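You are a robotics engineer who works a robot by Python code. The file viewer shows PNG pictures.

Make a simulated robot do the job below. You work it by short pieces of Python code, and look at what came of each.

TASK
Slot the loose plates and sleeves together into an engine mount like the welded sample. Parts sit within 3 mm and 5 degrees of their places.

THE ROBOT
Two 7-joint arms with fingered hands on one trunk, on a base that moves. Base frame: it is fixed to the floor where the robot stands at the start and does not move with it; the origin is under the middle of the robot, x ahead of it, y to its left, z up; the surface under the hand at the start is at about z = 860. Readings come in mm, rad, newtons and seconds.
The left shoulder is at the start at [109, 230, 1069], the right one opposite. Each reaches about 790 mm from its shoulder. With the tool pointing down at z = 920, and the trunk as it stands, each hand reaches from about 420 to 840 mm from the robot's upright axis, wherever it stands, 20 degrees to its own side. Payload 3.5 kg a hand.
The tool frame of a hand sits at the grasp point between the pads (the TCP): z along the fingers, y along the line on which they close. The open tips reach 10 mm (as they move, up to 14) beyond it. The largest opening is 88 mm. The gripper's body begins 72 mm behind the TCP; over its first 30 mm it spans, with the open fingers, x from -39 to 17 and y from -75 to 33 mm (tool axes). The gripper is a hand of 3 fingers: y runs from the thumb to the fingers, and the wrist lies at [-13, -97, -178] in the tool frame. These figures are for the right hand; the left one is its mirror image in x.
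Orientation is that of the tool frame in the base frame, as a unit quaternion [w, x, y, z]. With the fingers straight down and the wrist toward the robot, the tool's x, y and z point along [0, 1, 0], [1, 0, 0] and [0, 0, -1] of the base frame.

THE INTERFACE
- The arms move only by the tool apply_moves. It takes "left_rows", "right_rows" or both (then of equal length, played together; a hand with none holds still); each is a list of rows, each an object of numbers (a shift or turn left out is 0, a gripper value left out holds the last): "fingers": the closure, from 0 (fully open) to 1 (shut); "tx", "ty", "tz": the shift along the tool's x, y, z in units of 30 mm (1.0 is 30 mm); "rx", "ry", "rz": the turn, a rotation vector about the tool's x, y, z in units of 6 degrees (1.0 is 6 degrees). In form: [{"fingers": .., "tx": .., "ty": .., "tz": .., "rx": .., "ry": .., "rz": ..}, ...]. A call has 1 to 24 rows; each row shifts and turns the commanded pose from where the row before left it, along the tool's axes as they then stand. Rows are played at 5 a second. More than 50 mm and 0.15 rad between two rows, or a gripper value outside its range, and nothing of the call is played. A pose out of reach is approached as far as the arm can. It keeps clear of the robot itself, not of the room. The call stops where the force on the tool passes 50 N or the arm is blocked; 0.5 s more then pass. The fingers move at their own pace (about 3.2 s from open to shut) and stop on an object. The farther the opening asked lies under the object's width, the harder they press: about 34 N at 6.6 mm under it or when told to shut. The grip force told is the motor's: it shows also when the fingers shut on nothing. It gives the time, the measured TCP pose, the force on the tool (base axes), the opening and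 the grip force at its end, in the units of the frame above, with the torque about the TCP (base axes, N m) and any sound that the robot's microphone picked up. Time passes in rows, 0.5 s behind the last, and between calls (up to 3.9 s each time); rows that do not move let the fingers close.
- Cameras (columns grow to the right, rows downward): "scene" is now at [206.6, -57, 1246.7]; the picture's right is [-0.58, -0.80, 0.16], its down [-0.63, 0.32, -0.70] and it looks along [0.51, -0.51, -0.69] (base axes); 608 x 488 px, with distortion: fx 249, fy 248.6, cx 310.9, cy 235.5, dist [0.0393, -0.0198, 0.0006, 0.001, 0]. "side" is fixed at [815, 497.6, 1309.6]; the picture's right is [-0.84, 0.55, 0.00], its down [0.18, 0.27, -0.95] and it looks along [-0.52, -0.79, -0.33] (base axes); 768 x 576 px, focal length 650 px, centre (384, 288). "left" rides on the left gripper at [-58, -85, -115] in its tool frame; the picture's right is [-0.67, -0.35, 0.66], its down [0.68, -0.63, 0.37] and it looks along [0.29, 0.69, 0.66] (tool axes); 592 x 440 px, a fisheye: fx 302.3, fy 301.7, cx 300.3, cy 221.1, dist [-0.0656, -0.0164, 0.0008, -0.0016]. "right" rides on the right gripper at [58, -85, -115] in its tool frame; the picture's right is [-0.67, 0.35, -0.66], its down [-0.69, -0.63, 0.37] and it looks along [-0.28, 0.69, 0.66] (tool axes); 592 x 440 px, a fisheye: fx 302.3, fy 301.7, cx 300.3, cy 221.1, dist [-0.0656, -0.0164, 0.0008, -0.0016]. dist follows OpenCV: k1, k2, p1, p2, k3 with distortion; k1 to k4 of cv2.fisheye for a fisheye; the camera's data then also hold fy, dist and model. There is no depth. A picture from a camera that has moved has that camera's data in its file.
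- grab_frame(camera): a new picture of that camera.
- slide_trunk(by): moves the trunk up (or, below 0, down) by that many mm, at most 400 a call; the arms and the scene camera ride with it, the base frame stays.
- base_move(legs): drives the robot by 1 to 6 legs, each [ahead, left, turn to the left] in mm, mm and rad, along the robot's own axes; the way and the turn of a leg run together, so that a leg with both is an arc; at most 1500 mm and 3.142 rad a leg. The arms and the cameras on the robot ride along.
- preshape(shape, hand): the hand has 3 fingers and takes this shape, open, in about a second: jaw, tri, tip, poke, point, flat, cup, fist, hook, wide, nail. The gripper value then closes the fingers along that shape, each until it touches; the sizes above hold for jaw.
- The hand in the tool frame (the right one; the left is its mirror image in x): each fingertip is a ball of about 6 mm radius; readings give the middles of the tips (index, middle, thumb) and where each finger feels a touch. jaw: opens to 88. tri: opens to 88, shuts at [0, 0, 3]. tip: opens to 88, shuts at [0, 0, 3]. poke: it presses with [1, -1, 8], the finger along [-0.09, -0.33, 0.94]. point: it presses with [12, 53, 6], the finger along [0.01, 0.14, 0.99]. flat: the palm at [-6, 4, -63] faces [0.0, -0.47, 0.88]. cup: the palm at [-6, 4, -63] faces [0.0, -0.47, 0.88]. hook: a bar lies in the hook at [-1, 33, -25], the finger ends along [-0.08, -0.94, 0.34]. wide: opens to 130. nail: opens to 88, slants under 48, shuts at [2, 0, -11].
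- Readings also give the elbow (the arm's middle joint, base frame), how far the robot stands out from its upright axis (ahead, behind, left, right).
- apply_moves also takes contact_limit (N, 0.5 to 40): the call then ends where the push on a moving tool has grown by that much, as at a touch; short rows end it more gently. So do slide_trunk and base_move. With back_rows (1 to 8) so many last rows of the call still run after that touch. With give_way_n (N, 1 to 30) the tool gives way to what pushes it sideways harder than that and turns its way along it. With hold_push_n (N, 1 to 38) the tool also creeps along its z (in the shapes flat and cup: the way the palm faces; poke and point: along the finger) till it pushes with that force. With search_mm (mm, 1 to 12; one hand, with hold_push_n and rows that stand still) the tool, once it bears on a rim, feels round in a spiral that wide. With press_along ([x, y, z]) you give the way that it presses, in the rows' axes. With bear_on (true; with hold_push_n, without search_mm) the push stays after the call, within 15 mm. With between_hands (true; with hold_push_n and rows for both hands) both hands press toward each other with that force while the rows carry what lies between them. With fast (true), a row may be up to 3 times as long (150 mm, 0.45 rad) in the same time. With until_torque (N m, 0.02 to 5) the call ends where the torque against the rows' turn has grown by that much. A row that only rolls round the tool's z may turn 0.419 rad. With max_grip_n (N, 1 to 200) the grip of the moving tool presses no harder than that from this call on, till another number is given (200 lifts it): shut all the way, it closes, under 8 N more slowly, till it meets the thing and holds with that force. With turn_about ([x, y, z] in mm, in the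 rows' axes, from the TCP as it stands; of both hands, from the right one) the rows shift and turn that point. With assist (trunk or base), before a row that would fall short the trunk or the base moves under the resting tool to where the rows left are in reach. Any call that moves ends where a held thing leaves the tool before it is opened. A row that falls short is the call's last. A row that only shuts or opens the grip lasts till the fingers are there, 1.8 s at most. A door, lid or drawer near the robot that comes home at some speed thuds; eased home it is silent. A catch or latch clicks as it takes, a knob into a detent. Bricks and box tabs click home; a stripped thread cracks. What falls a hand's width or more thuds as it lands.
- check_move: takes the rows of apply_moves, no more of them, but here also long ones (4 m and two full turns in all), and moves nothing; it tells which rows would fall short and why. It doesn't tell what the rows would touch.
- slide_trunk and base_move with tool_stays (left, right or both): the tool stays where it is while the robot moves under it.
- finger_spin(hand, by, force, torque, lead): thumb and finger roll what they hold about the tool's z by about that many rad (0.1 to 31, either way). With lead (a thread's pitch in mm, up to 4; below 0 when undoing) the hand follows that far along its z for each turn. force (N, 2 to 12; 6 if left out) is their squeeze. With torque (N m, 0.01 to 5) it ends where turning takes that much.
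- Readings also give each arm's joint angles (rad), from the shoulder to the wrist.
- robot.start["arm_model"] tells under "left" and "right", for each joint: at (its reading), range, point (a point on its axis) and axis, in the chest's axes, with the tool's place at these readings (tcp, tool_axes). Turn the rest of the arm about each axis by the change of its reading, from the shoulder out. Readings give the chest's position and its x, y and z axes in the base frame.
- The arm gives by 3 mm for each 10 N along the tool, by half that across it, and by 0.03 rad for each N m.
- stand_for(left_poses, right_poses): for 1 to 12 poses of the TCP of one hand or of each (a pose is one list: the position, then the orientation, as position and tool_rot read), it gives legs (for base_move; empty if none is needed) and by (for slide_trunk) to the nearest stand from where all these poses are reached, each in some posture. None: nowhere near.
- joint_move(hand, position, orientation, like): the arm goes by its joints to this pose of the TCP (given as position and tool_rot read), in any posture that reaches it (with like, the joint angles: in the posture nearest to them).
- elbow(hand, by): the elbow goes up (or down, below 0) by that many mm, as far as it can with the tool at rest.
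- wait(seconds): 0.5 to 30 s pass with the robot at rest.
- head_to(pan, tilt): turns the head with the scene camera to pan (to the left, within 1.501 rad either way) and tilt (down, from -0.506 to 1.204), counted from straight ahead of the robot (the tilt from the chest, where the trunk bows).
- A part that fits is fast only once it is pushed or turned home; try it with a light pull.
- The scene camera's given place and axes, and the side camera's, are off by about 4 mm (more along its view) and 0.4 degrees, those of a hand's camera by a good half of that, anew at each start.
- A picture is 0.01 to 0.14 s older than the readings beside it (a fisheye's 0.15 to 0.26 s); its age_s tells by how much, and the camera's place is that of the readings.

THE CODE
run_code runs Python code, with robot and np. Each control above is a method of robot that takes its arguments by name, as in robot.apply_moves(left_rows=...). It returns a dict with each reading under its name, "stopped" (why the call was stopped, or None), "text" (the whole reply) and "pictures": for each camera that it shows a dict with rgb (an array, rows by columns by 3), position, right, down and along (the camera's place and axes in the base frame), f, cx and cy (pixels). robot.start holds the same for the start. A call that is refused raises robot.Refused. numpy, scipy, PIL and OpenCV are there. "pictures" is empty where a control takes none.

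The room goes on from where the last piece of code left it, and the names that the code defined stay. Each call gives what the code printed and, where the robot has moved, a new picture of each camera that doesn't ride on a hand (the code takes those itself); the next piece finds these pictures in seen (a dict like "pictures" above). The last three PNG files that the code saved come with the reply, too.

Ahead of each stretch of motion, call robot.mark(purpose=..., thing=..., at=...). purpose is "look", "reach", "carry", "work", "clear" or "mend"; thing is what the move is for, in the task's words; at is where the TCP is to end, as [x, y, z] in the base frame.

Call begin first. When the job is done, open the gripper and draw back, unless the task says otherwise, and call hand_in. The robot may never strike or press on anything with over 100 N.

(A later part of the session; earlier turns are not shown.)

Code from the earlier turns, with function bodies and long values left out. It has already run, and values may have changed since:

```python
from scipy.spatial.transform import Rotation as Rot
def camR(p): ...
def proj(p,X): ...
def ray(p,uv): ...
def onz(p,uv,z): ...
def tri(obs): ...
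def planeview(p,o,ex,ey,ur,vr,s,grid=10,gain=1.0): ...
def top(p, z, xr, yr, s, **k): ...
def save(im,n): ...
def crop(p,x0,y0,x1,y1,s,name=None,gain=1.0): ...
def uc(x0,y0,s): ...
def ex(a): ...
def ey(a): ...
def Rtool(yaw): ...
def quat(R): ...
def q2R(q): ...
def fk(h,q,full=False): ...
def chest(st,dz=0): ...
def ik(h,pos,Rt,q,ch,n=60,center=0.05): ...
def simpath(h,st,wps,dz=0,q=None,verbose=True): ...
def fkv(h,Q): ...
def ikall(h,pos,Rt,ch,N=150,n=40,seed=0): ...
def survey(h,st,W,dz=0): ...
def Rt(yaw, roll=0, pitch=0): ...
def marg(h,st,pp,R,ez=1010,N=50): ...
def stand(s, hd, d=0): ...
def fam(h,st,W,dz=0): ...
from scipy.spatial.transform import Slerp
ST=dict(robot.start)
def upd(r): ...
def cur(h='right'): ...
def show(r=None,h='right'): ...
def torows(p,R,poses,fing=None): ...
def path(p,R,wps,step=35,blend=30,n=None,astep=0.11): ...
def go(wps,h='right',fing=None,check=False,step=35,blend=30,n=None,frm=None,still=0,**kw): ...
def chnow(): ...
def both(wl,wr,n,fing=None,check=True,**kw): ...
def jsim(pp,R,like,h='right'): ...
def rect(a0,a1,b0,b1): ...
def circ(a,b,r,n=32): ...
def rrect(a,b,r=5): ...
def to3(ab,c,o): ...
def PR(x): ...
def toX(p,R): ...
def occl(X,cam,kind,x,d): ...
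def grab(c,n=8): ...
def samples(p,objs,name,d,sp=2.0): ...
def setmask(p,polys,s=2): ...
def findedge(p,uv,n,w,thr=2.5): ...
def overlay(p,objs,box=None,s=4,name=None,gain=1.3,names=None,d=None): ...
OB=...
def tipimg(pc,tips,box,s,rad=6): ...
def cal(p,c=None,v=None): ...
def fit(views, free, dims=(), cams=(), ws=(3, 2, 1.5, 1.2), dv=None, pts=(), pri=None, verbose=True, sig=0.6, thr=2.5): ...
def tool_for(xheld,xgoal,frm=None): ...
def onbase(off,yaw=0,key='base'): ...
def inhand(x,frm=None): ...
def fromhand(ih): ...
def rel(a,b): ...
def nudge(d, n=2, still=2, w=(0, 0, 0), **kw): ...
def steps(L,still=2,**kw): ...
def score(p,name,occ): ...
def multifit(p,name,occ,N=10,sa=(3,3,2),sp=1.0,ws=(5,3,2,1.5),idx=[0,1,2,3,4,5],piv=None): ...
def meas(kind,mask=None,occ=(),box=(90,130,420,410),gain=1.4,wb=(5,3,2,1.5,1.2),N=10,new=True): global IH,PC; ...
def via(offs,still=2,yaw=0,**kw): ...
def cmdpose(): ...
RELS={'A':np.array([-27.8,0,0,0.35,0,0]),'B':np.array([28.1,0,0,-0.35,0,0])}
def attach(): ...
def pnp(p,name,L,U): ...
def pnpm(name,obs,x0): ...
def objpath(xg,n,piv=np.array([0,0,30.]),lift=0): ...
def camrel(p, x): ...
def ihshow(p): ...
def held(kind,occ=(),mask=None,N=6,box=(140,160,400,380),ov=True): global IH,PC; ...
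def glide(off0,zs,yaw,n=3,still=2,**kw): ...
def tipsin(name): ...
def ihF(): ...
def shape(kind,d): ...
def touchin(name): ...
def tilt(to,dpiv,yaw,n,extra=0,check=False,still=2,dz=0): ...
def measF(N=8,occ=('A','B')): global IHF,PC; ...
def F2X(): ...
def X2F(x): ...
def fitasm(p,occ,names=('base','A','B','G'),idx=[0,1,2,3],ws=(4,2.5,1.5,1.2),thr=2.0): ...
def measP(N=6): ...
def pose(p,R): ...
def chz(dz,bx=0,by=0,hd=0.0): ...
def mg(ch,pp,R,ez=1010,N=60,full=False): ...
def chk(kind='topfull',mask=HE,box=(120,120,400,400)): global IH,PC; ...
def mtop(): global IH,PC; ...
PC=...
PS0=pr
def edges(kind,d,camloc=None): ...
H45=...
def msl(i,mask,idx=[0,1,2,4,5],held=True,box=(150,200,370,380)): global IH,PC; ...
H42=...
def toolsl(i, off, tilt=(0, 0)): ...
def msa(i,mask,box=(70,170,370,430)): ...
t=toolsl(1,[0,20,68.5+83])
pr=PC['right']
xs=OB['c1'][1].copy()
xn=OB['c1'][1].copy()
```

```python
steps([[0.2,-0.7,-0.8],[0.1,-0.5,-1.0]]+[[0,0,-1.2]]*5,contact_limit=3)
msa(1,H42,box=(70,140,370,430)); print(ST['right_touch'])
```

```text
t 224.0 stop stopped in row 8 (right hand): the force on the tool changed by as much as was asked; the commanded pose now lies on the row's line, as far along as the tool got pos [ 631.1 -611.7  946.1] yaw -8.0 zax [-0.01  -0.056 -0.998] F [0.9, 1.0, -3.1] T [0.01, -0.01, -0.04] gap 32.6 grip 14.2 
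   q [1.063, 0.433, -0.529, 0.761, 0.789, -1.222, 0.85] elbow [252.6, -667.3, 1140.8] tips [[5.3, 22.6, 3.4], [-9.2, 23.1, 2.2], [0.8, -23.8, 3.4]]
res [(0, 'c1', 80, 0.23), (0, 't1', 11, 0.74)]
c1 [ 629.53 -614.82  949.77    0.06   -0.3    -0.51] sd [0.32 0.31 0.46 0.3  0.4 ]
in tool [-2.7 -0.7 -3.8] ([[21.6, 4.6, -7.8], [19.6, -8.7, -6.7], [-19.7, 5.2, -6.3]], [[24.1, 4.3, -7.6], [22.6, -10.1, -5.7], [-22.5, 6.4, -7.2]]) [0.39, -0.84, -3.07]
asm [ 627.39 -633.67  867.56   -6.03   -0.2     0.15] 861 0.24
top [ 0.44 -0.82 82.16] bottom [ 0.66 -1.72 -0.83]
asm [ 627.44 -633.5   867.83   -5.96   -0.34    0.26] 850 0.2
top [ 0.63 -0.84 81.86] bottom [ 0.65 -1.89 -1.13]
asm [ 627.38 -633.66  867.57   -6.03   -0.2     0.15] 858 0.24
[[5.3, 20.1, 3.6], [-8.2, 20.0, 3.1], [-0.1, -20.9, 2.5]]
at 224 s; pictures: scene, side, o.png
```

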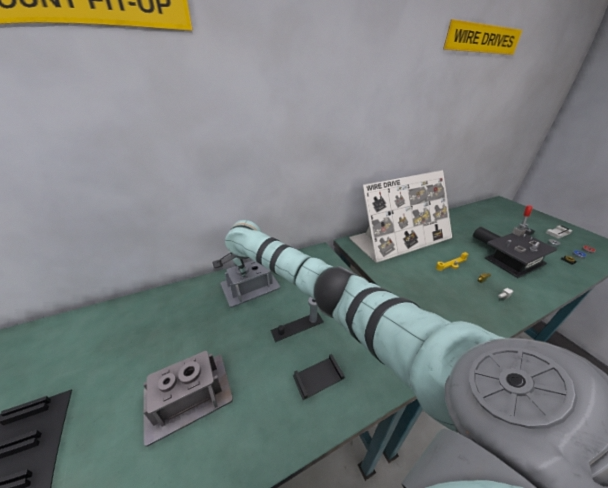

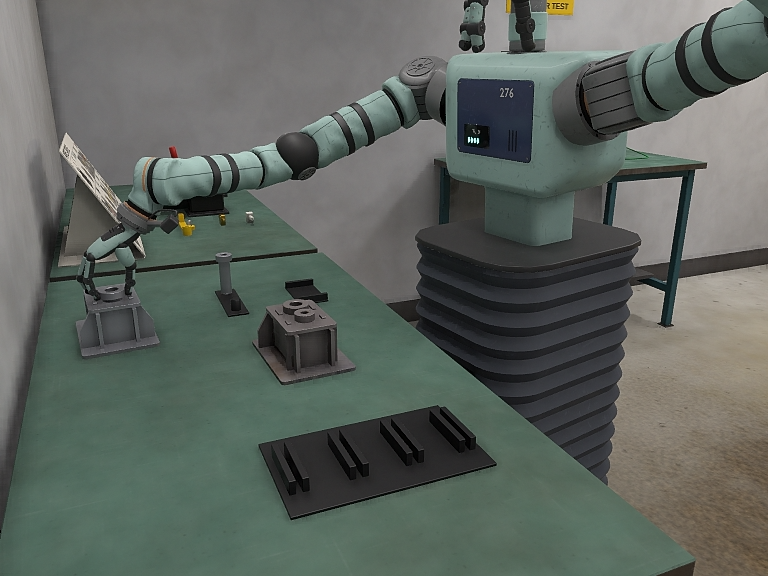

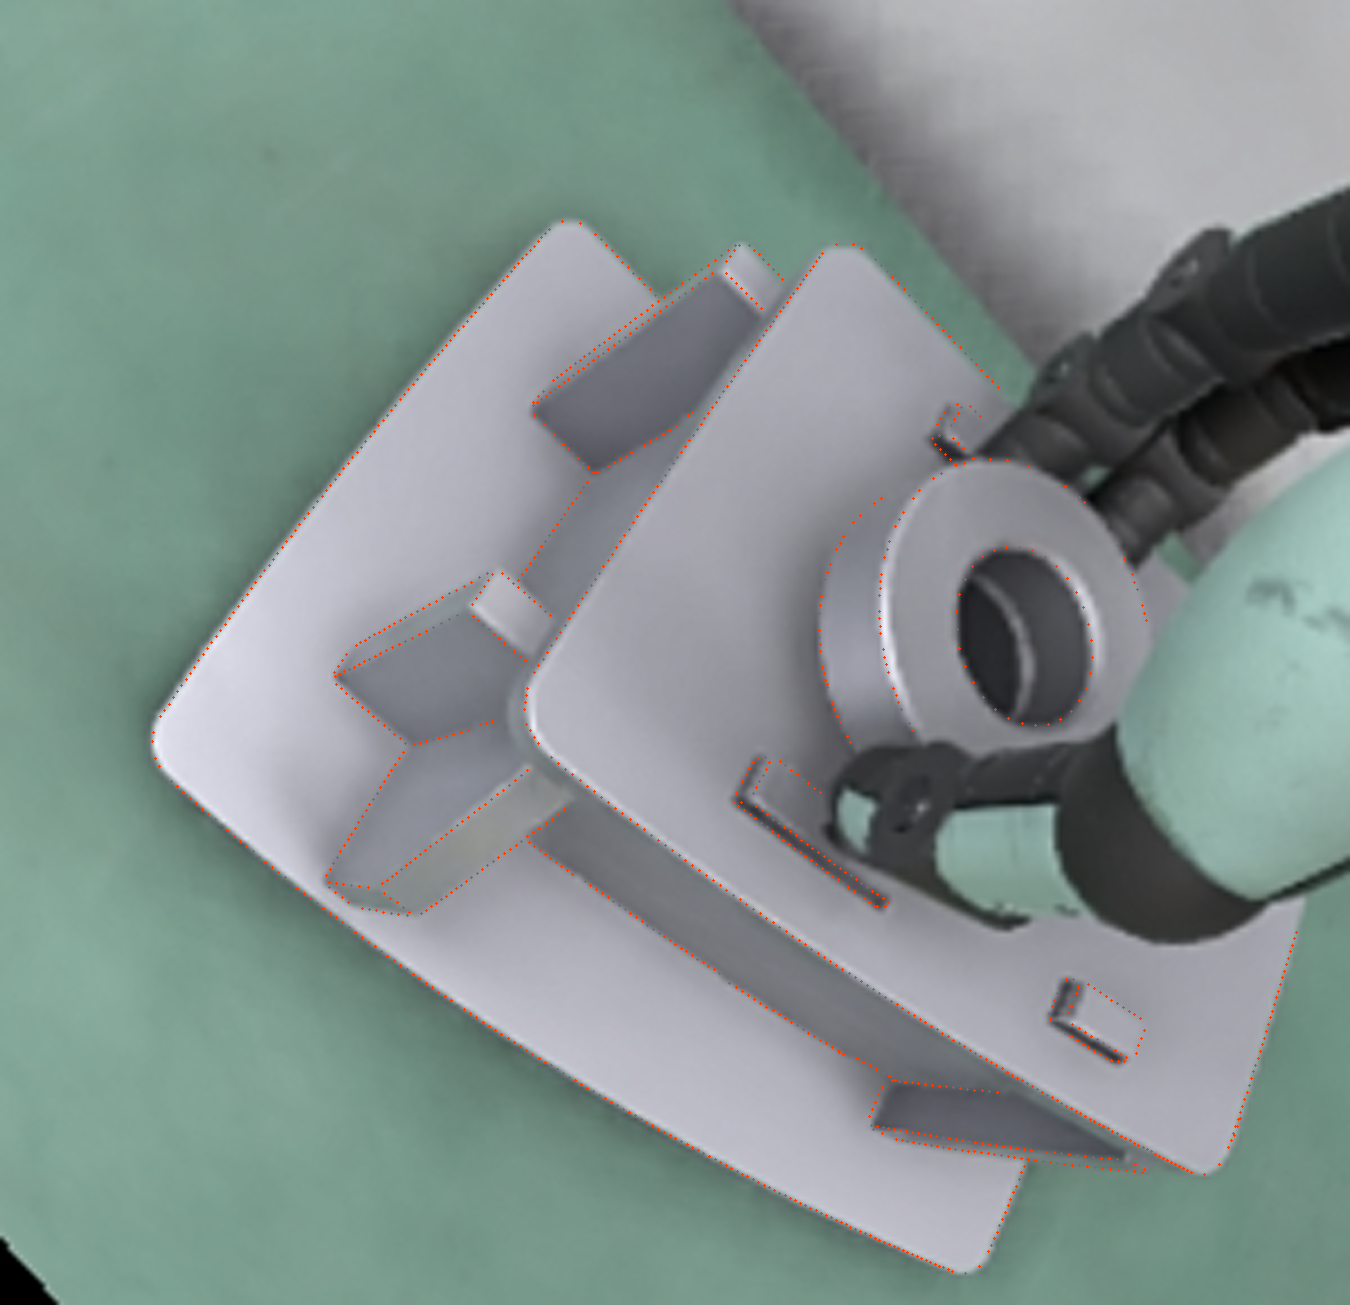

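```python
p,R=cur(); robot.mark(purpose='clear',thing='large sleeve',at=[float(v) for v in p+[0,0,25]])
r=upd(robot.apply_moves(right_rows=[dict(fingers=0.42),{},{}])); show(); print(r.get('heard'))
msa(1,H45,box=(70,140,370,430))
```

```text
t 225.5 stop None pos [ 630.9 -611.3  946. ] yaw -7.9 zax [-0.007 -0.059 -0.998] F [-0.1, -0.3, 0.4] T [0.01, 0.01, 0.0] gap 51.7 grip 0.1 
   q [1.065, 0.431, -0.529, 0.756, 0.787, -1.216, 0.848] elbow [252.1, -666.1, 1137.9] tips [[5.1, 32.5, 4.2], [-9.4, 30.2, 2.3], [-0.8, -32.3, 3.4]]
None
res [(0, 'c1', 79, 0.12), (0, 't1', 17, 0.64)]
c1 [ 629.56 -614.64  944.57    0.07    0.11    0.31] sd [0.28 0.28 0.45 0.19 0.34]
in tool [-2.6 -0.4  1.4] ([[21.4, 4.8, -2.6], [19.4, -8.5, -1.2], [-19.9, 5.3, -1.4]], [[33.7, 2.8, -3.1], [29.4, -11.1, -0.3], [-31.3, 6.2, -2.3]]) [0.22, 0.01, -0.88]
asm [ 627.48 -633.64  867.69   -6.01   -0.2     0.15] 802 0.2
top [ 0.34 -0.69 76.83] bottom [-0.16 -0.47 -6.17]
asm [ 627.51 -633.49  867.88   -5.95   -0.3     0.27] 799 0.19
top [ 0.47 -0.67 76.59] bottom [-0.16 -0.64 -6.4 ]
asm [ 627.48 -633.64  867.72   -6.02   -0.2     0.15] 802 0.2
at 226 s; pictures: scene, side, o.png
```

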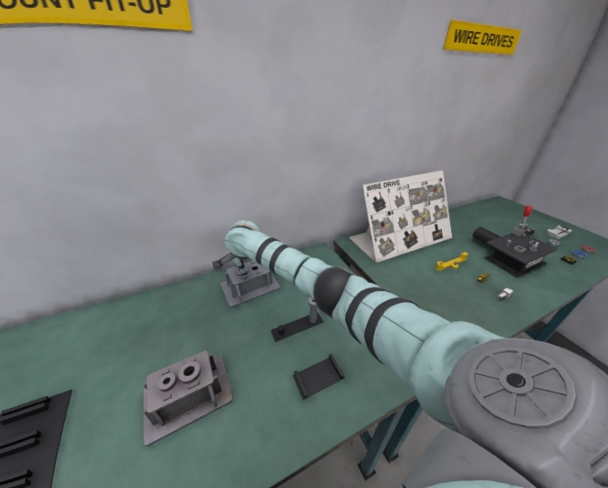

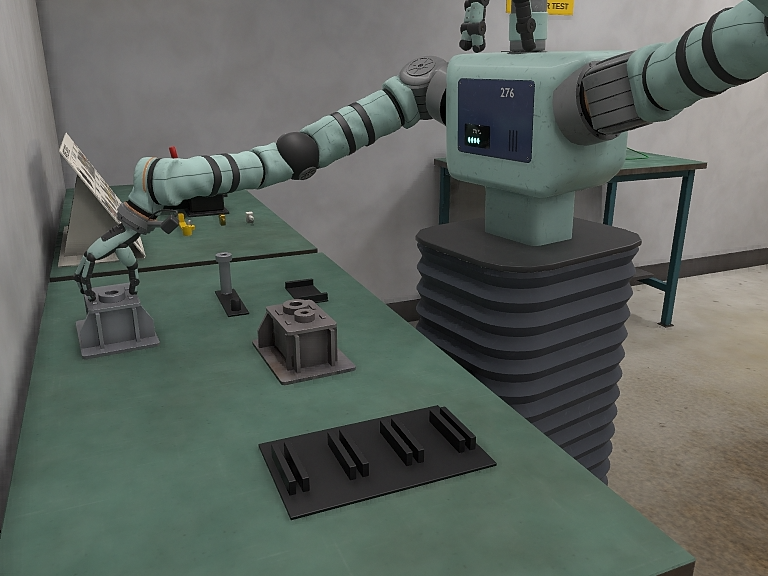

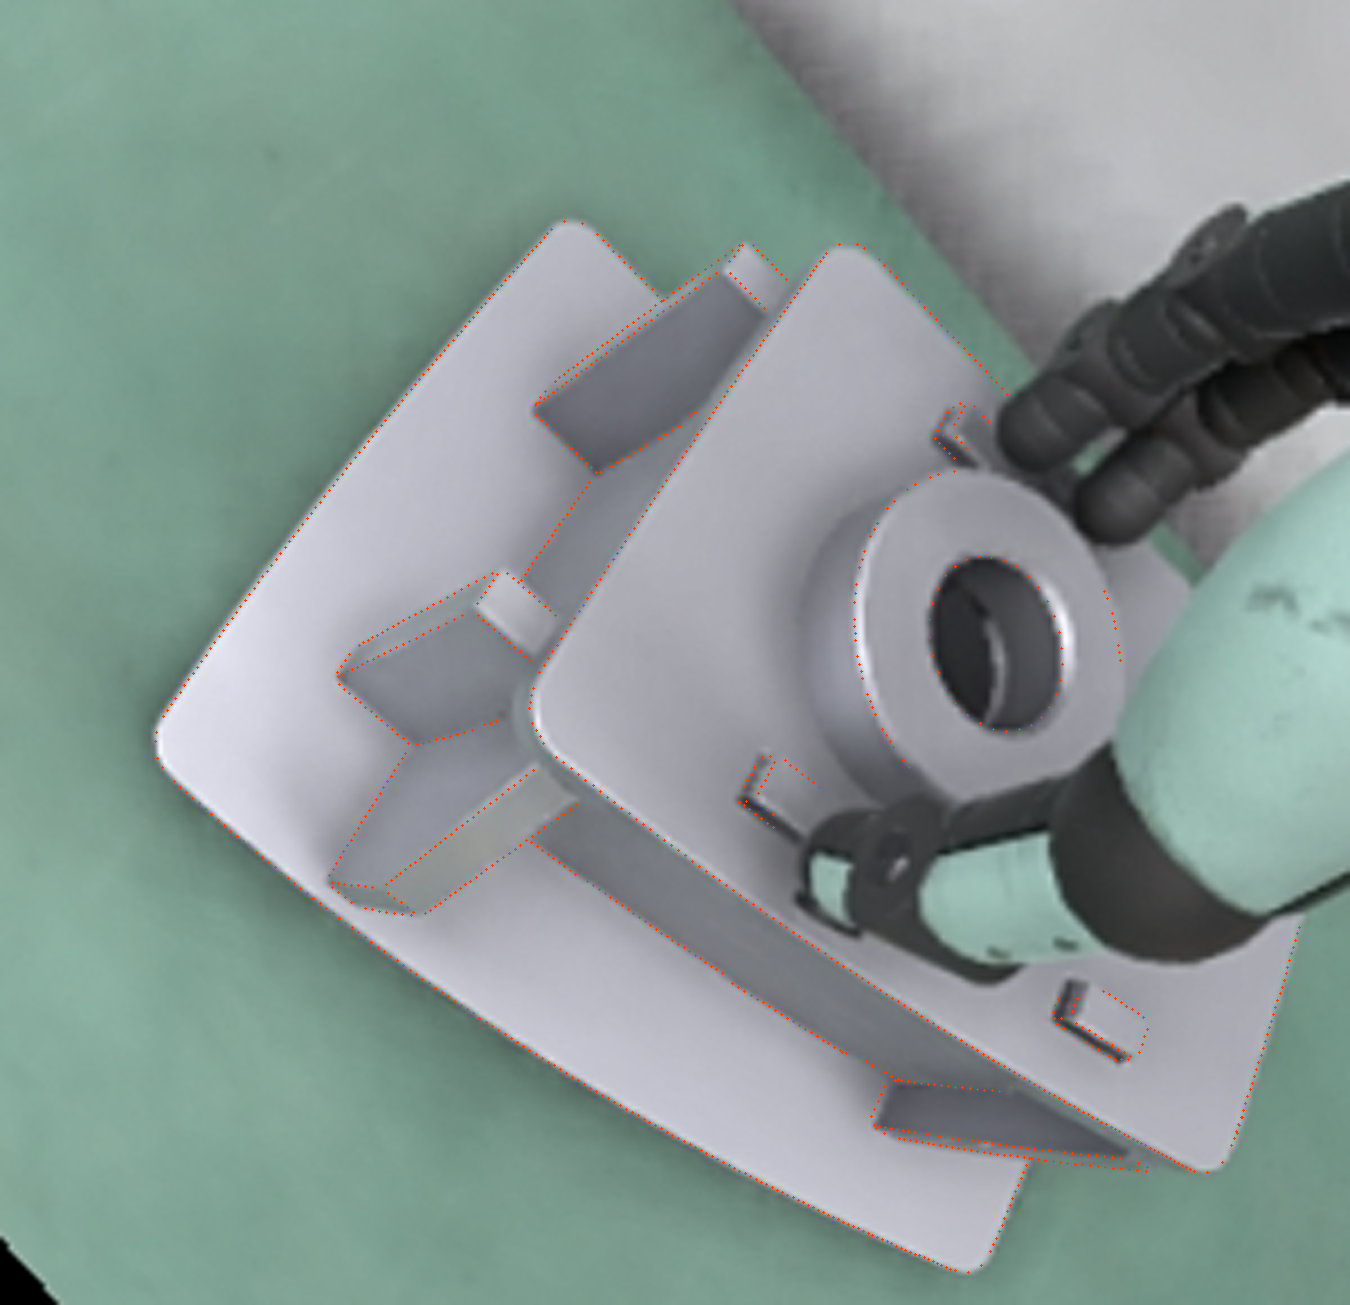

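```python
RELS['c1']=np.array([0,20,77.2,0,0,0.]); attach(); N6=('base','A','B','G','P','top','c1')
fr=cmdpose(); p,R=fr
Rs=Rt(-8,-2,0.5); s2=np.array([393.7,-722.6,946.6]); gs=s2+Rs@[2.0,0,0]+[0,0,-3.5]
robot.mark(purpose='reach',thing='small sleeve',at=[float(v) for v in gs])
wps=[(p+[-3,-1,36],R),([415,-712,985],Rs),(gs+[0,0,22],Rs)]
n=13
r=go(wps,n=n,blend=18,frm=fr,check=True)
if 'every row' in r['text']:
    go(wps,n=n,still=2,blend=18,frm=fr,fing=[None]*6+[0.46]+[None]*(n-5))
    H50=[[(575,468),(600,435),(680,370),(760,345),(800,332),(900,370),(1184,380),(1184,880),(925,880),(925,760),(850,615),(700,698),(660,712),(600,724),(540,715),(495,695),(485,660),(505,638),(550,632),(600,624),(628,604),(645,555),(665,520),(630,525),(612,500),(585,492)]]
    msl(2,H50,[0,1,2],held=False); cmdpose()
```

```text
cmd offset [ 0.2  0.7 -0.9] [ 0.22 -0.1  -0.05] [1400. 1400. 1400.]
13 every row is in reach
right fingertips at the last pose, as now bent (base frame): [[426.0, -720.0, 961.0], [423.0, -734.0, 963.0], [362.0, -716.0, 962.0]]
t 229.2 stop None pos [ 391.7 -719.4  963.7] yaw -7.9 zax [ 0.    -0.04  -0.999] F [0.7, 0.3, -0.6] T [-0.01, -0.02, -0.01] gap 47.1 grip 0.1 
   q [0.227, 0.93, -0.187, 2.037, 1.052, -1.644, 1.178] elbow [47.6, -844.7, 1079.1] tips [[4.9, 29.1, 3.4], [-8.7, 29.2, 3.2], [0.1, -30.0, 3.2]]
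res [(0, 'c2', 78, 0.2), (0, 't2', 54, 0.18)]
c2 [ 393.83 -722.56  945.41    0.      0.      0.  ] sd [0.23 0.23 0.41]
in tool [-1.9  2.5 19. ] ([[18.4, 5.3, 15.2], [16.5, -8.0, 16.2], [-22.9, 5.6, 16.2]], [[27.3, 3.7, 15.5], [25.5, -9.7, 16.2], [-31.9, 7.0, 15.4]]) [0.07, 0.46, -0.2]
cmd offset [ 1.7 -1.3  1.3] [ 0.27 -0.21 -0.05] [1400. 1400. 1400.]
at 229 s; pictures: scene, side, o.png
```

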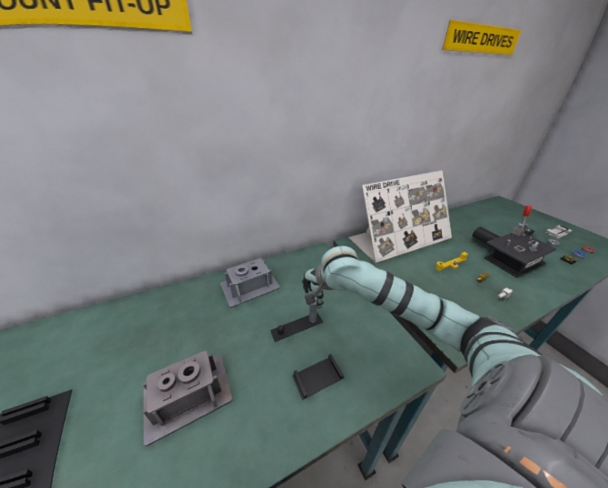

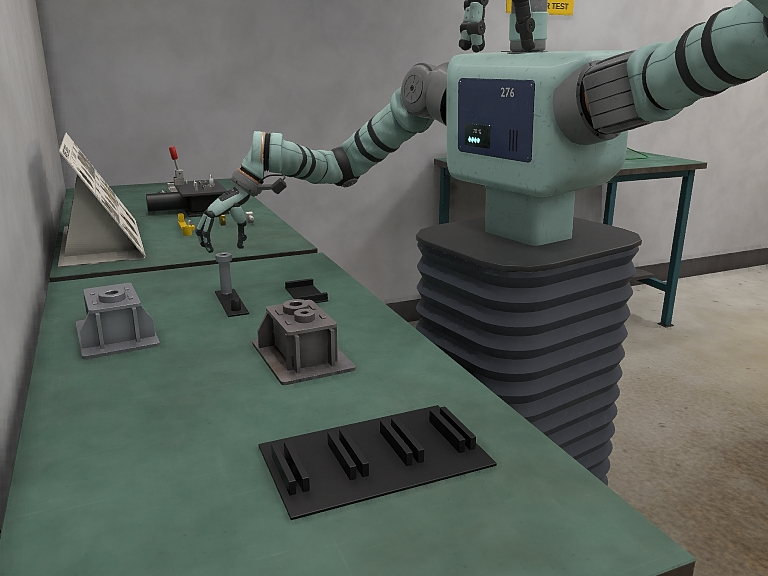

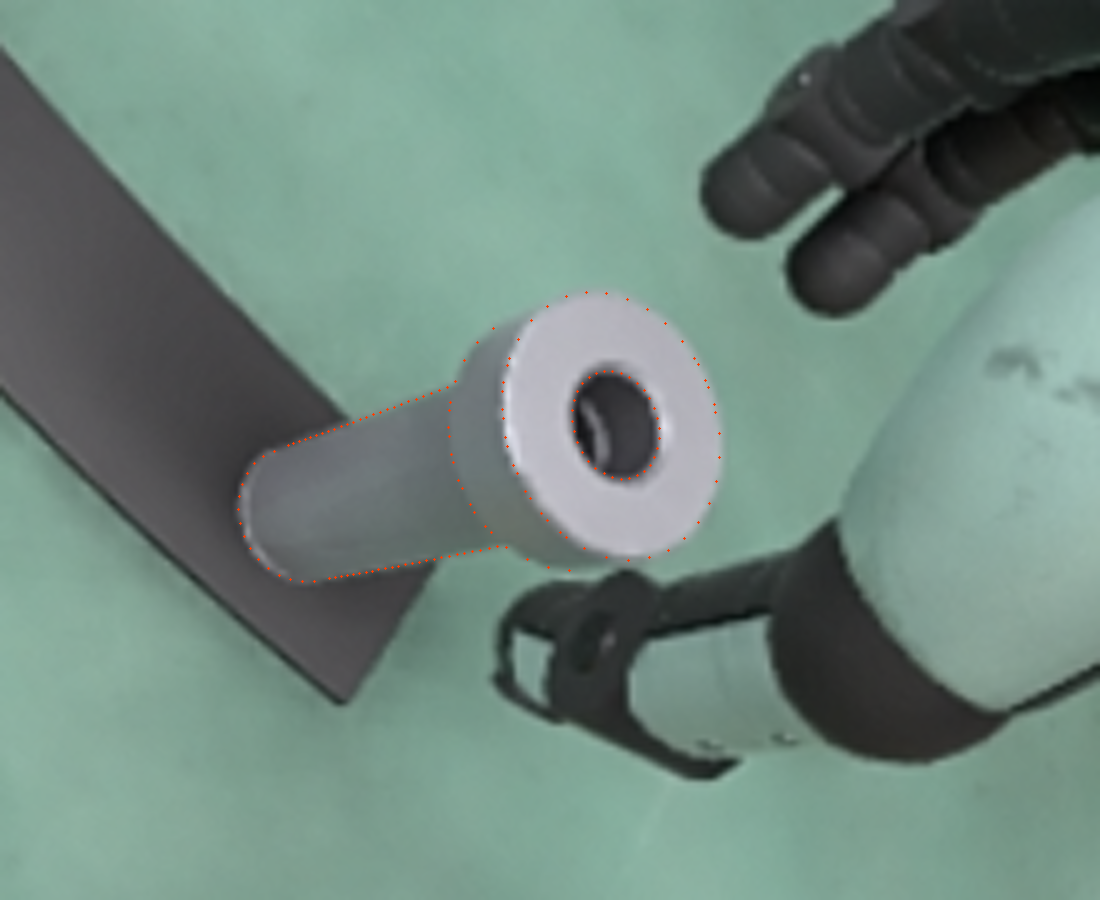

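```python
p,R=cur()
go([(p+[1.4,-0.2,-10],R),(p+[1.4,-0.2,-23.6],R)],n=5,blend=4,still=2,contact_limit=4,fing=[0.47,0.49,0.5,0.51,0.51,None,None])
msl(2,H50,[0,1,2],held=False)
a=camrel(PC['right'],OB['c2'][1])[0]
H32=[[(560,490),(600,435),(680,370),(760,345),(800,332),(900,370),(1184,380),(1184,880),(925,880),(925,760),(850,615),(700,698),(660,706),(600,696),(570,688),(526,660),(510,630),(518,604),(540,596),(580,600),(625,598),(648,560),(655,535),(635,540),(610,512),(585,496)]]
if abs(a[0]+1.8)<1.6 and abs(a[1]+0.7)<1.6 and -5<a[2]<-2:
    r=upd(robot.apply_moves(right_rows=[dict(fingers=1.0),{},{},{}],max_grip_n=11)); show(); msl(2,H32)
```

```text
t 230.9 stop None pos [ 393.6 -720.9  940.6] yaw -7.9 zax [ 0.    -0.04  -0.999] F [0.2, -0.2, -0.1] T [0.0, 0.02, -0.03] gap 42.8 grip 0.1 
   q [0.204, 0.901, -0.211, 1.991, 0.979, -1.566, 1.134] elbow [40.9, -840.6, 1069.3] tips [[5.2, 27.5, 3.8], [-8.1, 26.9, 3.2], [0.8, -28.2, 2.9]]
res [(0, 'c2', 75, 0.27), (0, 't2', 65, 0.2)]
c2 [ 394.19 -722.14  947.54    0.      0.      0.  ] sd [0.21 0.21 0.34]
in tool [-1.8 -0.4 -6.2] ([[21.3, 3.8, -9.9], [19.3, -9.5, -8.9], [-20.1, 4.1, -8.9]], [[28.6, 2.7, -10.1], [26.2, -10.3, -9.0], [-27.2, 6.0, -9.4]]) [0.14, -0.68, -0.06]
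at 231 s; pictures: scene, side, o.png
```

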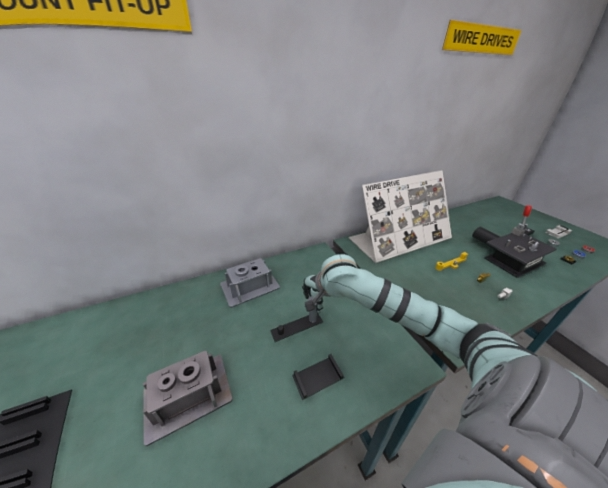

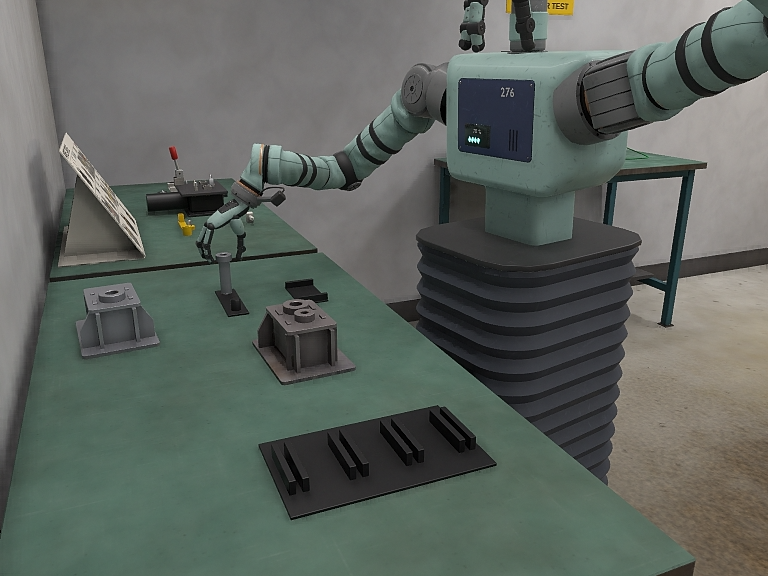

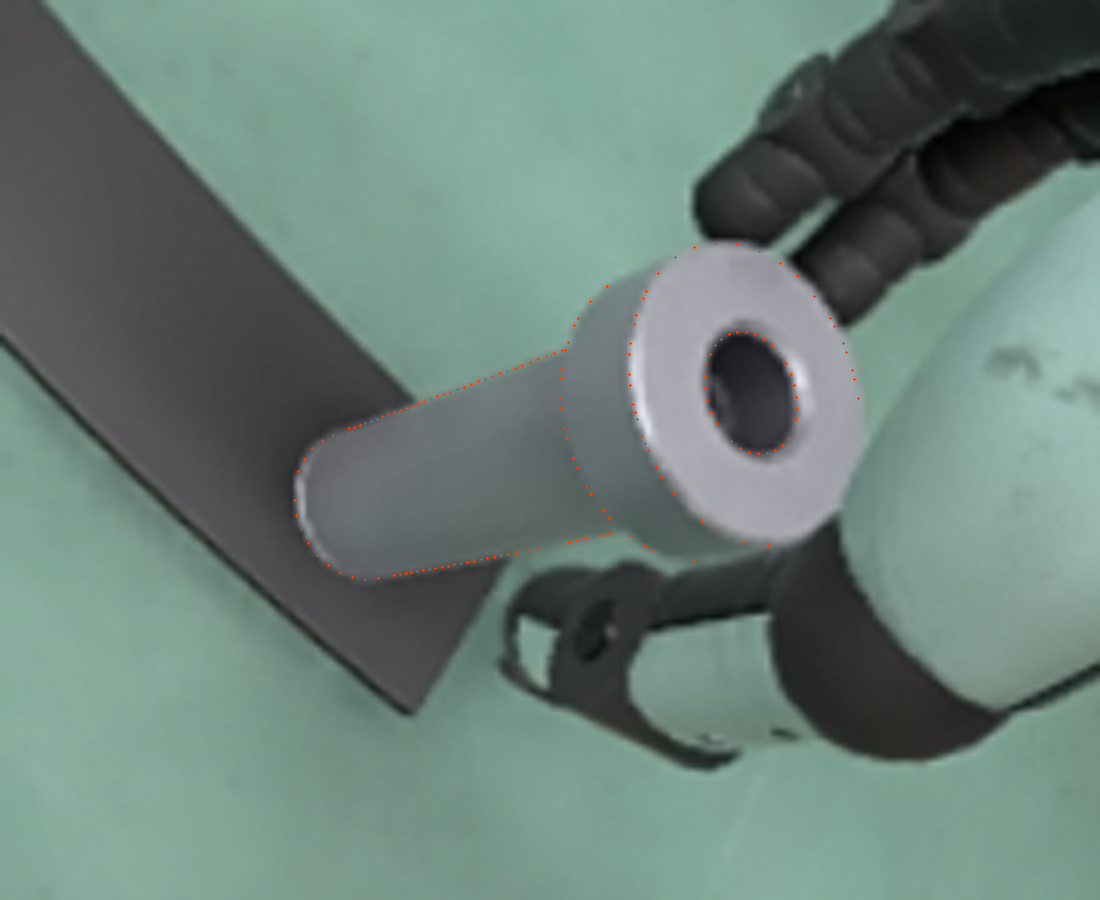

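```python
p,R=cur()
rows=torows(p,R,[(p+[0,0,1.7],R),(p+[0,0,3.3],R)],[0.53,0.56])+[dict(fingers=1.0),{},{},{}]
r=upd(robot.apply_moves(right_rows=rows,max_grip_n=11)); show(); msl(2,H32)
```

```text
t 233.4 stop None pos [ 394.3 -721.8  943.5] yaw -7.9 zax [ 0.    -0.04  -0.999] F [-0.4, -0.1, -0.2] T [0.01, -0.03, 0.01] gap 24.2 grip 9.8 
   q [0.209, 0.904, -0.209, 1.995, 0.988, -1.574, 1.138] elbow [43.8, -838.6, 1070.9] tips [[5.2, 16.1, 4.5], [-9.7, 18.3, 3.2], [0.3, -21.2, 3.3]]
res [(0, 'c2', 26, 0.49), (0, 't2', 43, 0.43)]
c2 [ 392.86 -720.19  956.65    0.      3.12    0.65] sd [0.56 0.53 0.76 0.26 0.26]
in tool [  0.4  -0.7 -12.6] ([[15.3, 0.7, -15.4], [13.2, -10.7, -14.0], [-15.5, 0.3, -15.9]], [[18.3, 1.6, -16.2], [18.3, -13.4, -14.1], [-19.3, 2.0, -17.1]]) [0.27, -0.03, -0.04]
at 233 s; pictures: scene, side, o.png
```

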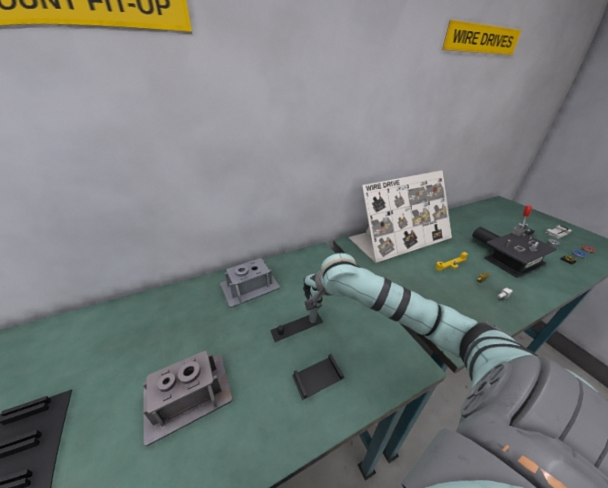

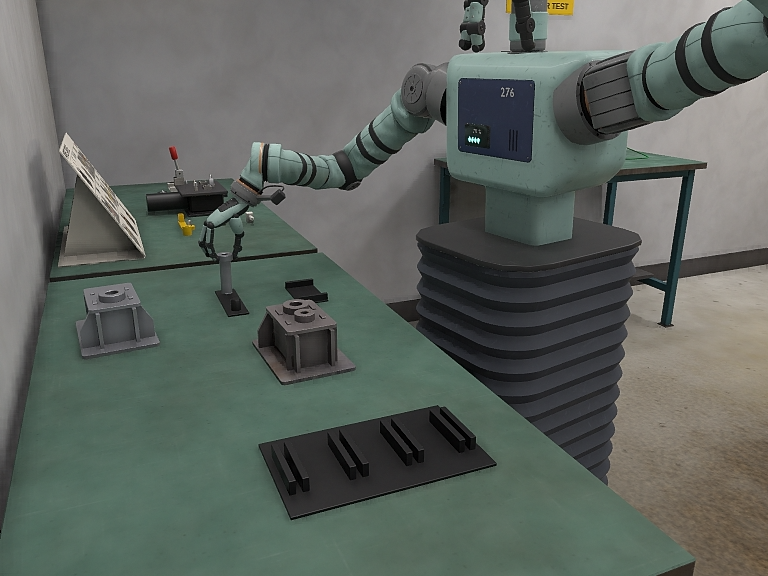

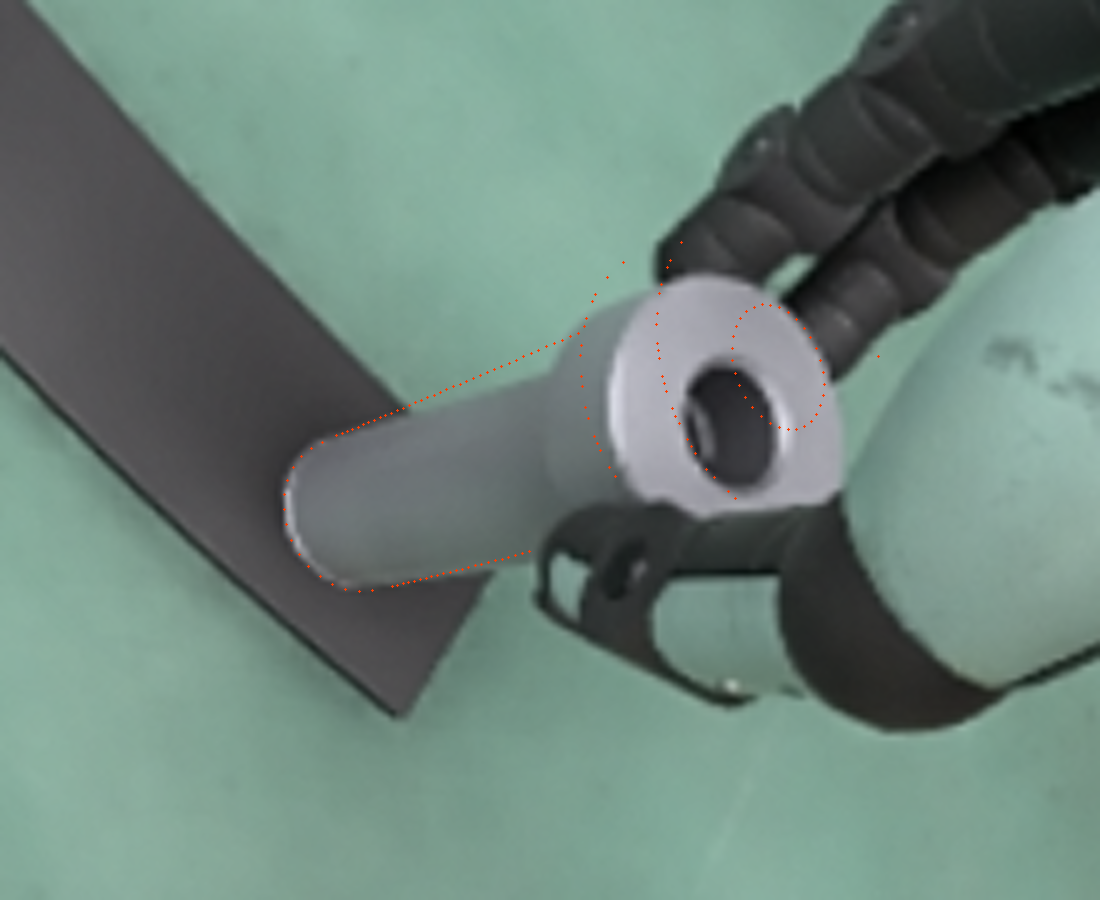

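```python
H32=[[(556,505),(565,485),(600,435),(680,370),(760,345),(800,332),(900,370),(1184,380),(1184,880),(925,880),(925,760),(850,615),(700,698),(660,706),(600,696),(570,688),(526,660),(508,635),(512,610),(535,596),(575,596),(590,602),(630,594),(640,575),(655,535),(636,545),(612,515),(590,503),(565,510)]]
OB['c2'][1][:]=[392.5,-722.5,946,0,-1,0]
msl(2,H32,held=False)
```

```text
res [(0, 'c2', 63, 0.21), (0, 't2', 56, 0.18)]
c2 [ 389.57 -723.01  948.31    0.     -1.65    0.68] sd [0.32 0.29 0.46 0.16 0.14]
in tool [-2.5 -3.7 -4.2] ([[17.5, 3.5, -8.4], [15.5, -7.8, -6.8], [-13.2, 3.3, -6.4]], [[20.4, 4.5, -9.4], [20.6, -10.5, -7.4], [-17.2, 4.9, -7.3]]) [0.27, -0.03, -0.04]
at 233 s; pictures: o.png
```

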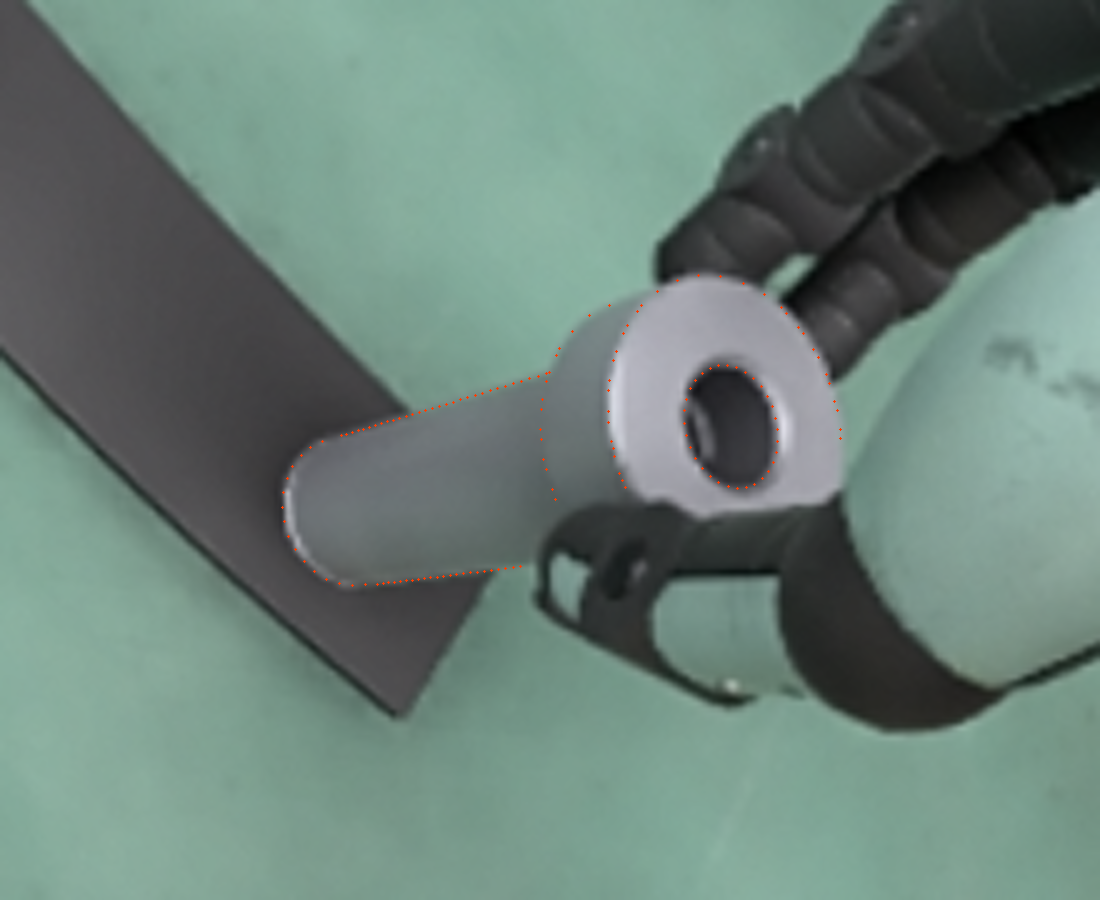

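```python
OB['base'][1][:]=[627.0,-632.0,867.3,-6.0,-0.2,0.15]; attach()
robot.mark(purpose='carry',thing='small sleeve',at=[float(v) for v in toolsl(2,[0,-22,82])[0]])
p,R=cur(); t=toolsl(2,[0,-22,66+83+8]); print(t[0])
ps=[(p+[0,0,z],R) for z in [3,9,18,28,39,51,63]]
ps+=[(p+[2,0.5,74],R),(p+[10,3,83],R)]
a=p+[10,3,83]; b=t[0]+[-12,-4,15]
sl=Slerp([0,1],Rot.from_matrix([R,t[1]]))
for u in np.cumsum([16,22,26,28,28,26,22,16])/184: ps.append((a+(b-a)*u+[0,0,7*np.sin(np.pi*u)],sl(min(u,1)).as_matrix()))
ps+=[(t[0]+[-3,-1,9],t[1]),(t[0]+[0,0,3],t[1]),t,t,t]
rows=torows(p,R,ps); c=robot.check_move(right_rows=rows)['text']; print(len(rows),c)
print(np.array([q[0] for q in ps]).round()[8:])
if 'every row' in c:
    r=upd(robot.apply_moves(right_rows=rows)); show()
    msa(2,H32,box=(50,140,370,430))
```

```text
[ 628.71978256 -653.0723184  1019.30632412]
22 every row is in reach
right fingertips at the last pose, as now bent (base frame): [[646.0, -650.0, 1017.0], [646.0, -665.0, 1019.0], [608.0, -650.0, 1019.0]]
[[ 404. -719. 1026.]
 [ 423. -713. 1029.]
 [ 448. -706. 1032.]
 [ 478. -697. 1035.]
 [ 511. -688. 1037.]
 [ 543. -679. 1038.]
 [ 573. -670. 1037.]
 [ 598. -662. 1036.]
 [ 617. -657. 1034.]
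 [ 626. -654. 1028.]
 [ 629. -653. 1022.]
 [ 629. -653. 1019.]
 [ 629. -653. 1019.]
 [ 629. -653. 1019.]]
t 238.7 stop None pos [ 627.8 -653.  1022.4] yaw -7.8 zax [-0.02  -0.047 -0.999] F [0.1, -0.1, -2.3] T [-0.02, 0.03, 0.02] gap 23.7 grip 11.8 
   q [1.101, 0.564, -0.456, 0.895, 0.962, -1.436, 0.833] elbow [251.3, -702.3, 1163.3] tips [[4.2, 17.2, 3.3], [-9.7, 18.3, 3.2], [-1.2, -19.6, 2.9]]
res [(0, 'c2', 62, 0.21), (0, 't2', 54, 0.2)]
c2 [ 625.06 -653.92 1026.65    0.15   -0.32   -0.01] sd [0.33 0.31 0.49 0.17 0.15]
in tool [-2.9 -3.4 -3.7] ([[16.8, 4.7, -8.6], [16.6, -9.1, -6.5], [-12.7, 3.1, -5.8]], [[21.2, 3.9, -7.7], [20.3, -10.0, -6.9], [-16.0, 3.7, -6.3]]) [-0.01, 0.03, -2.02]
asm [ 627.94 -632.64  867.56   -5.95   -0.2     0.15] 769 0.19
top [ -0.1    0.95 159.14] bottom [ 0.07  0.78 76.14]
asm [ 628.01 -632.35  867.65   -5.87   -0.28    0.5 ] 768 0.18
top [  0.05   1.63 159.18] bottom [ 0.1   0.95 76.19]
asm [ 627.93 -632.63  867.59   -5.95   -0.2     0.15] 767 0.2
at 239 s; pictures: scene, side, o.png
```

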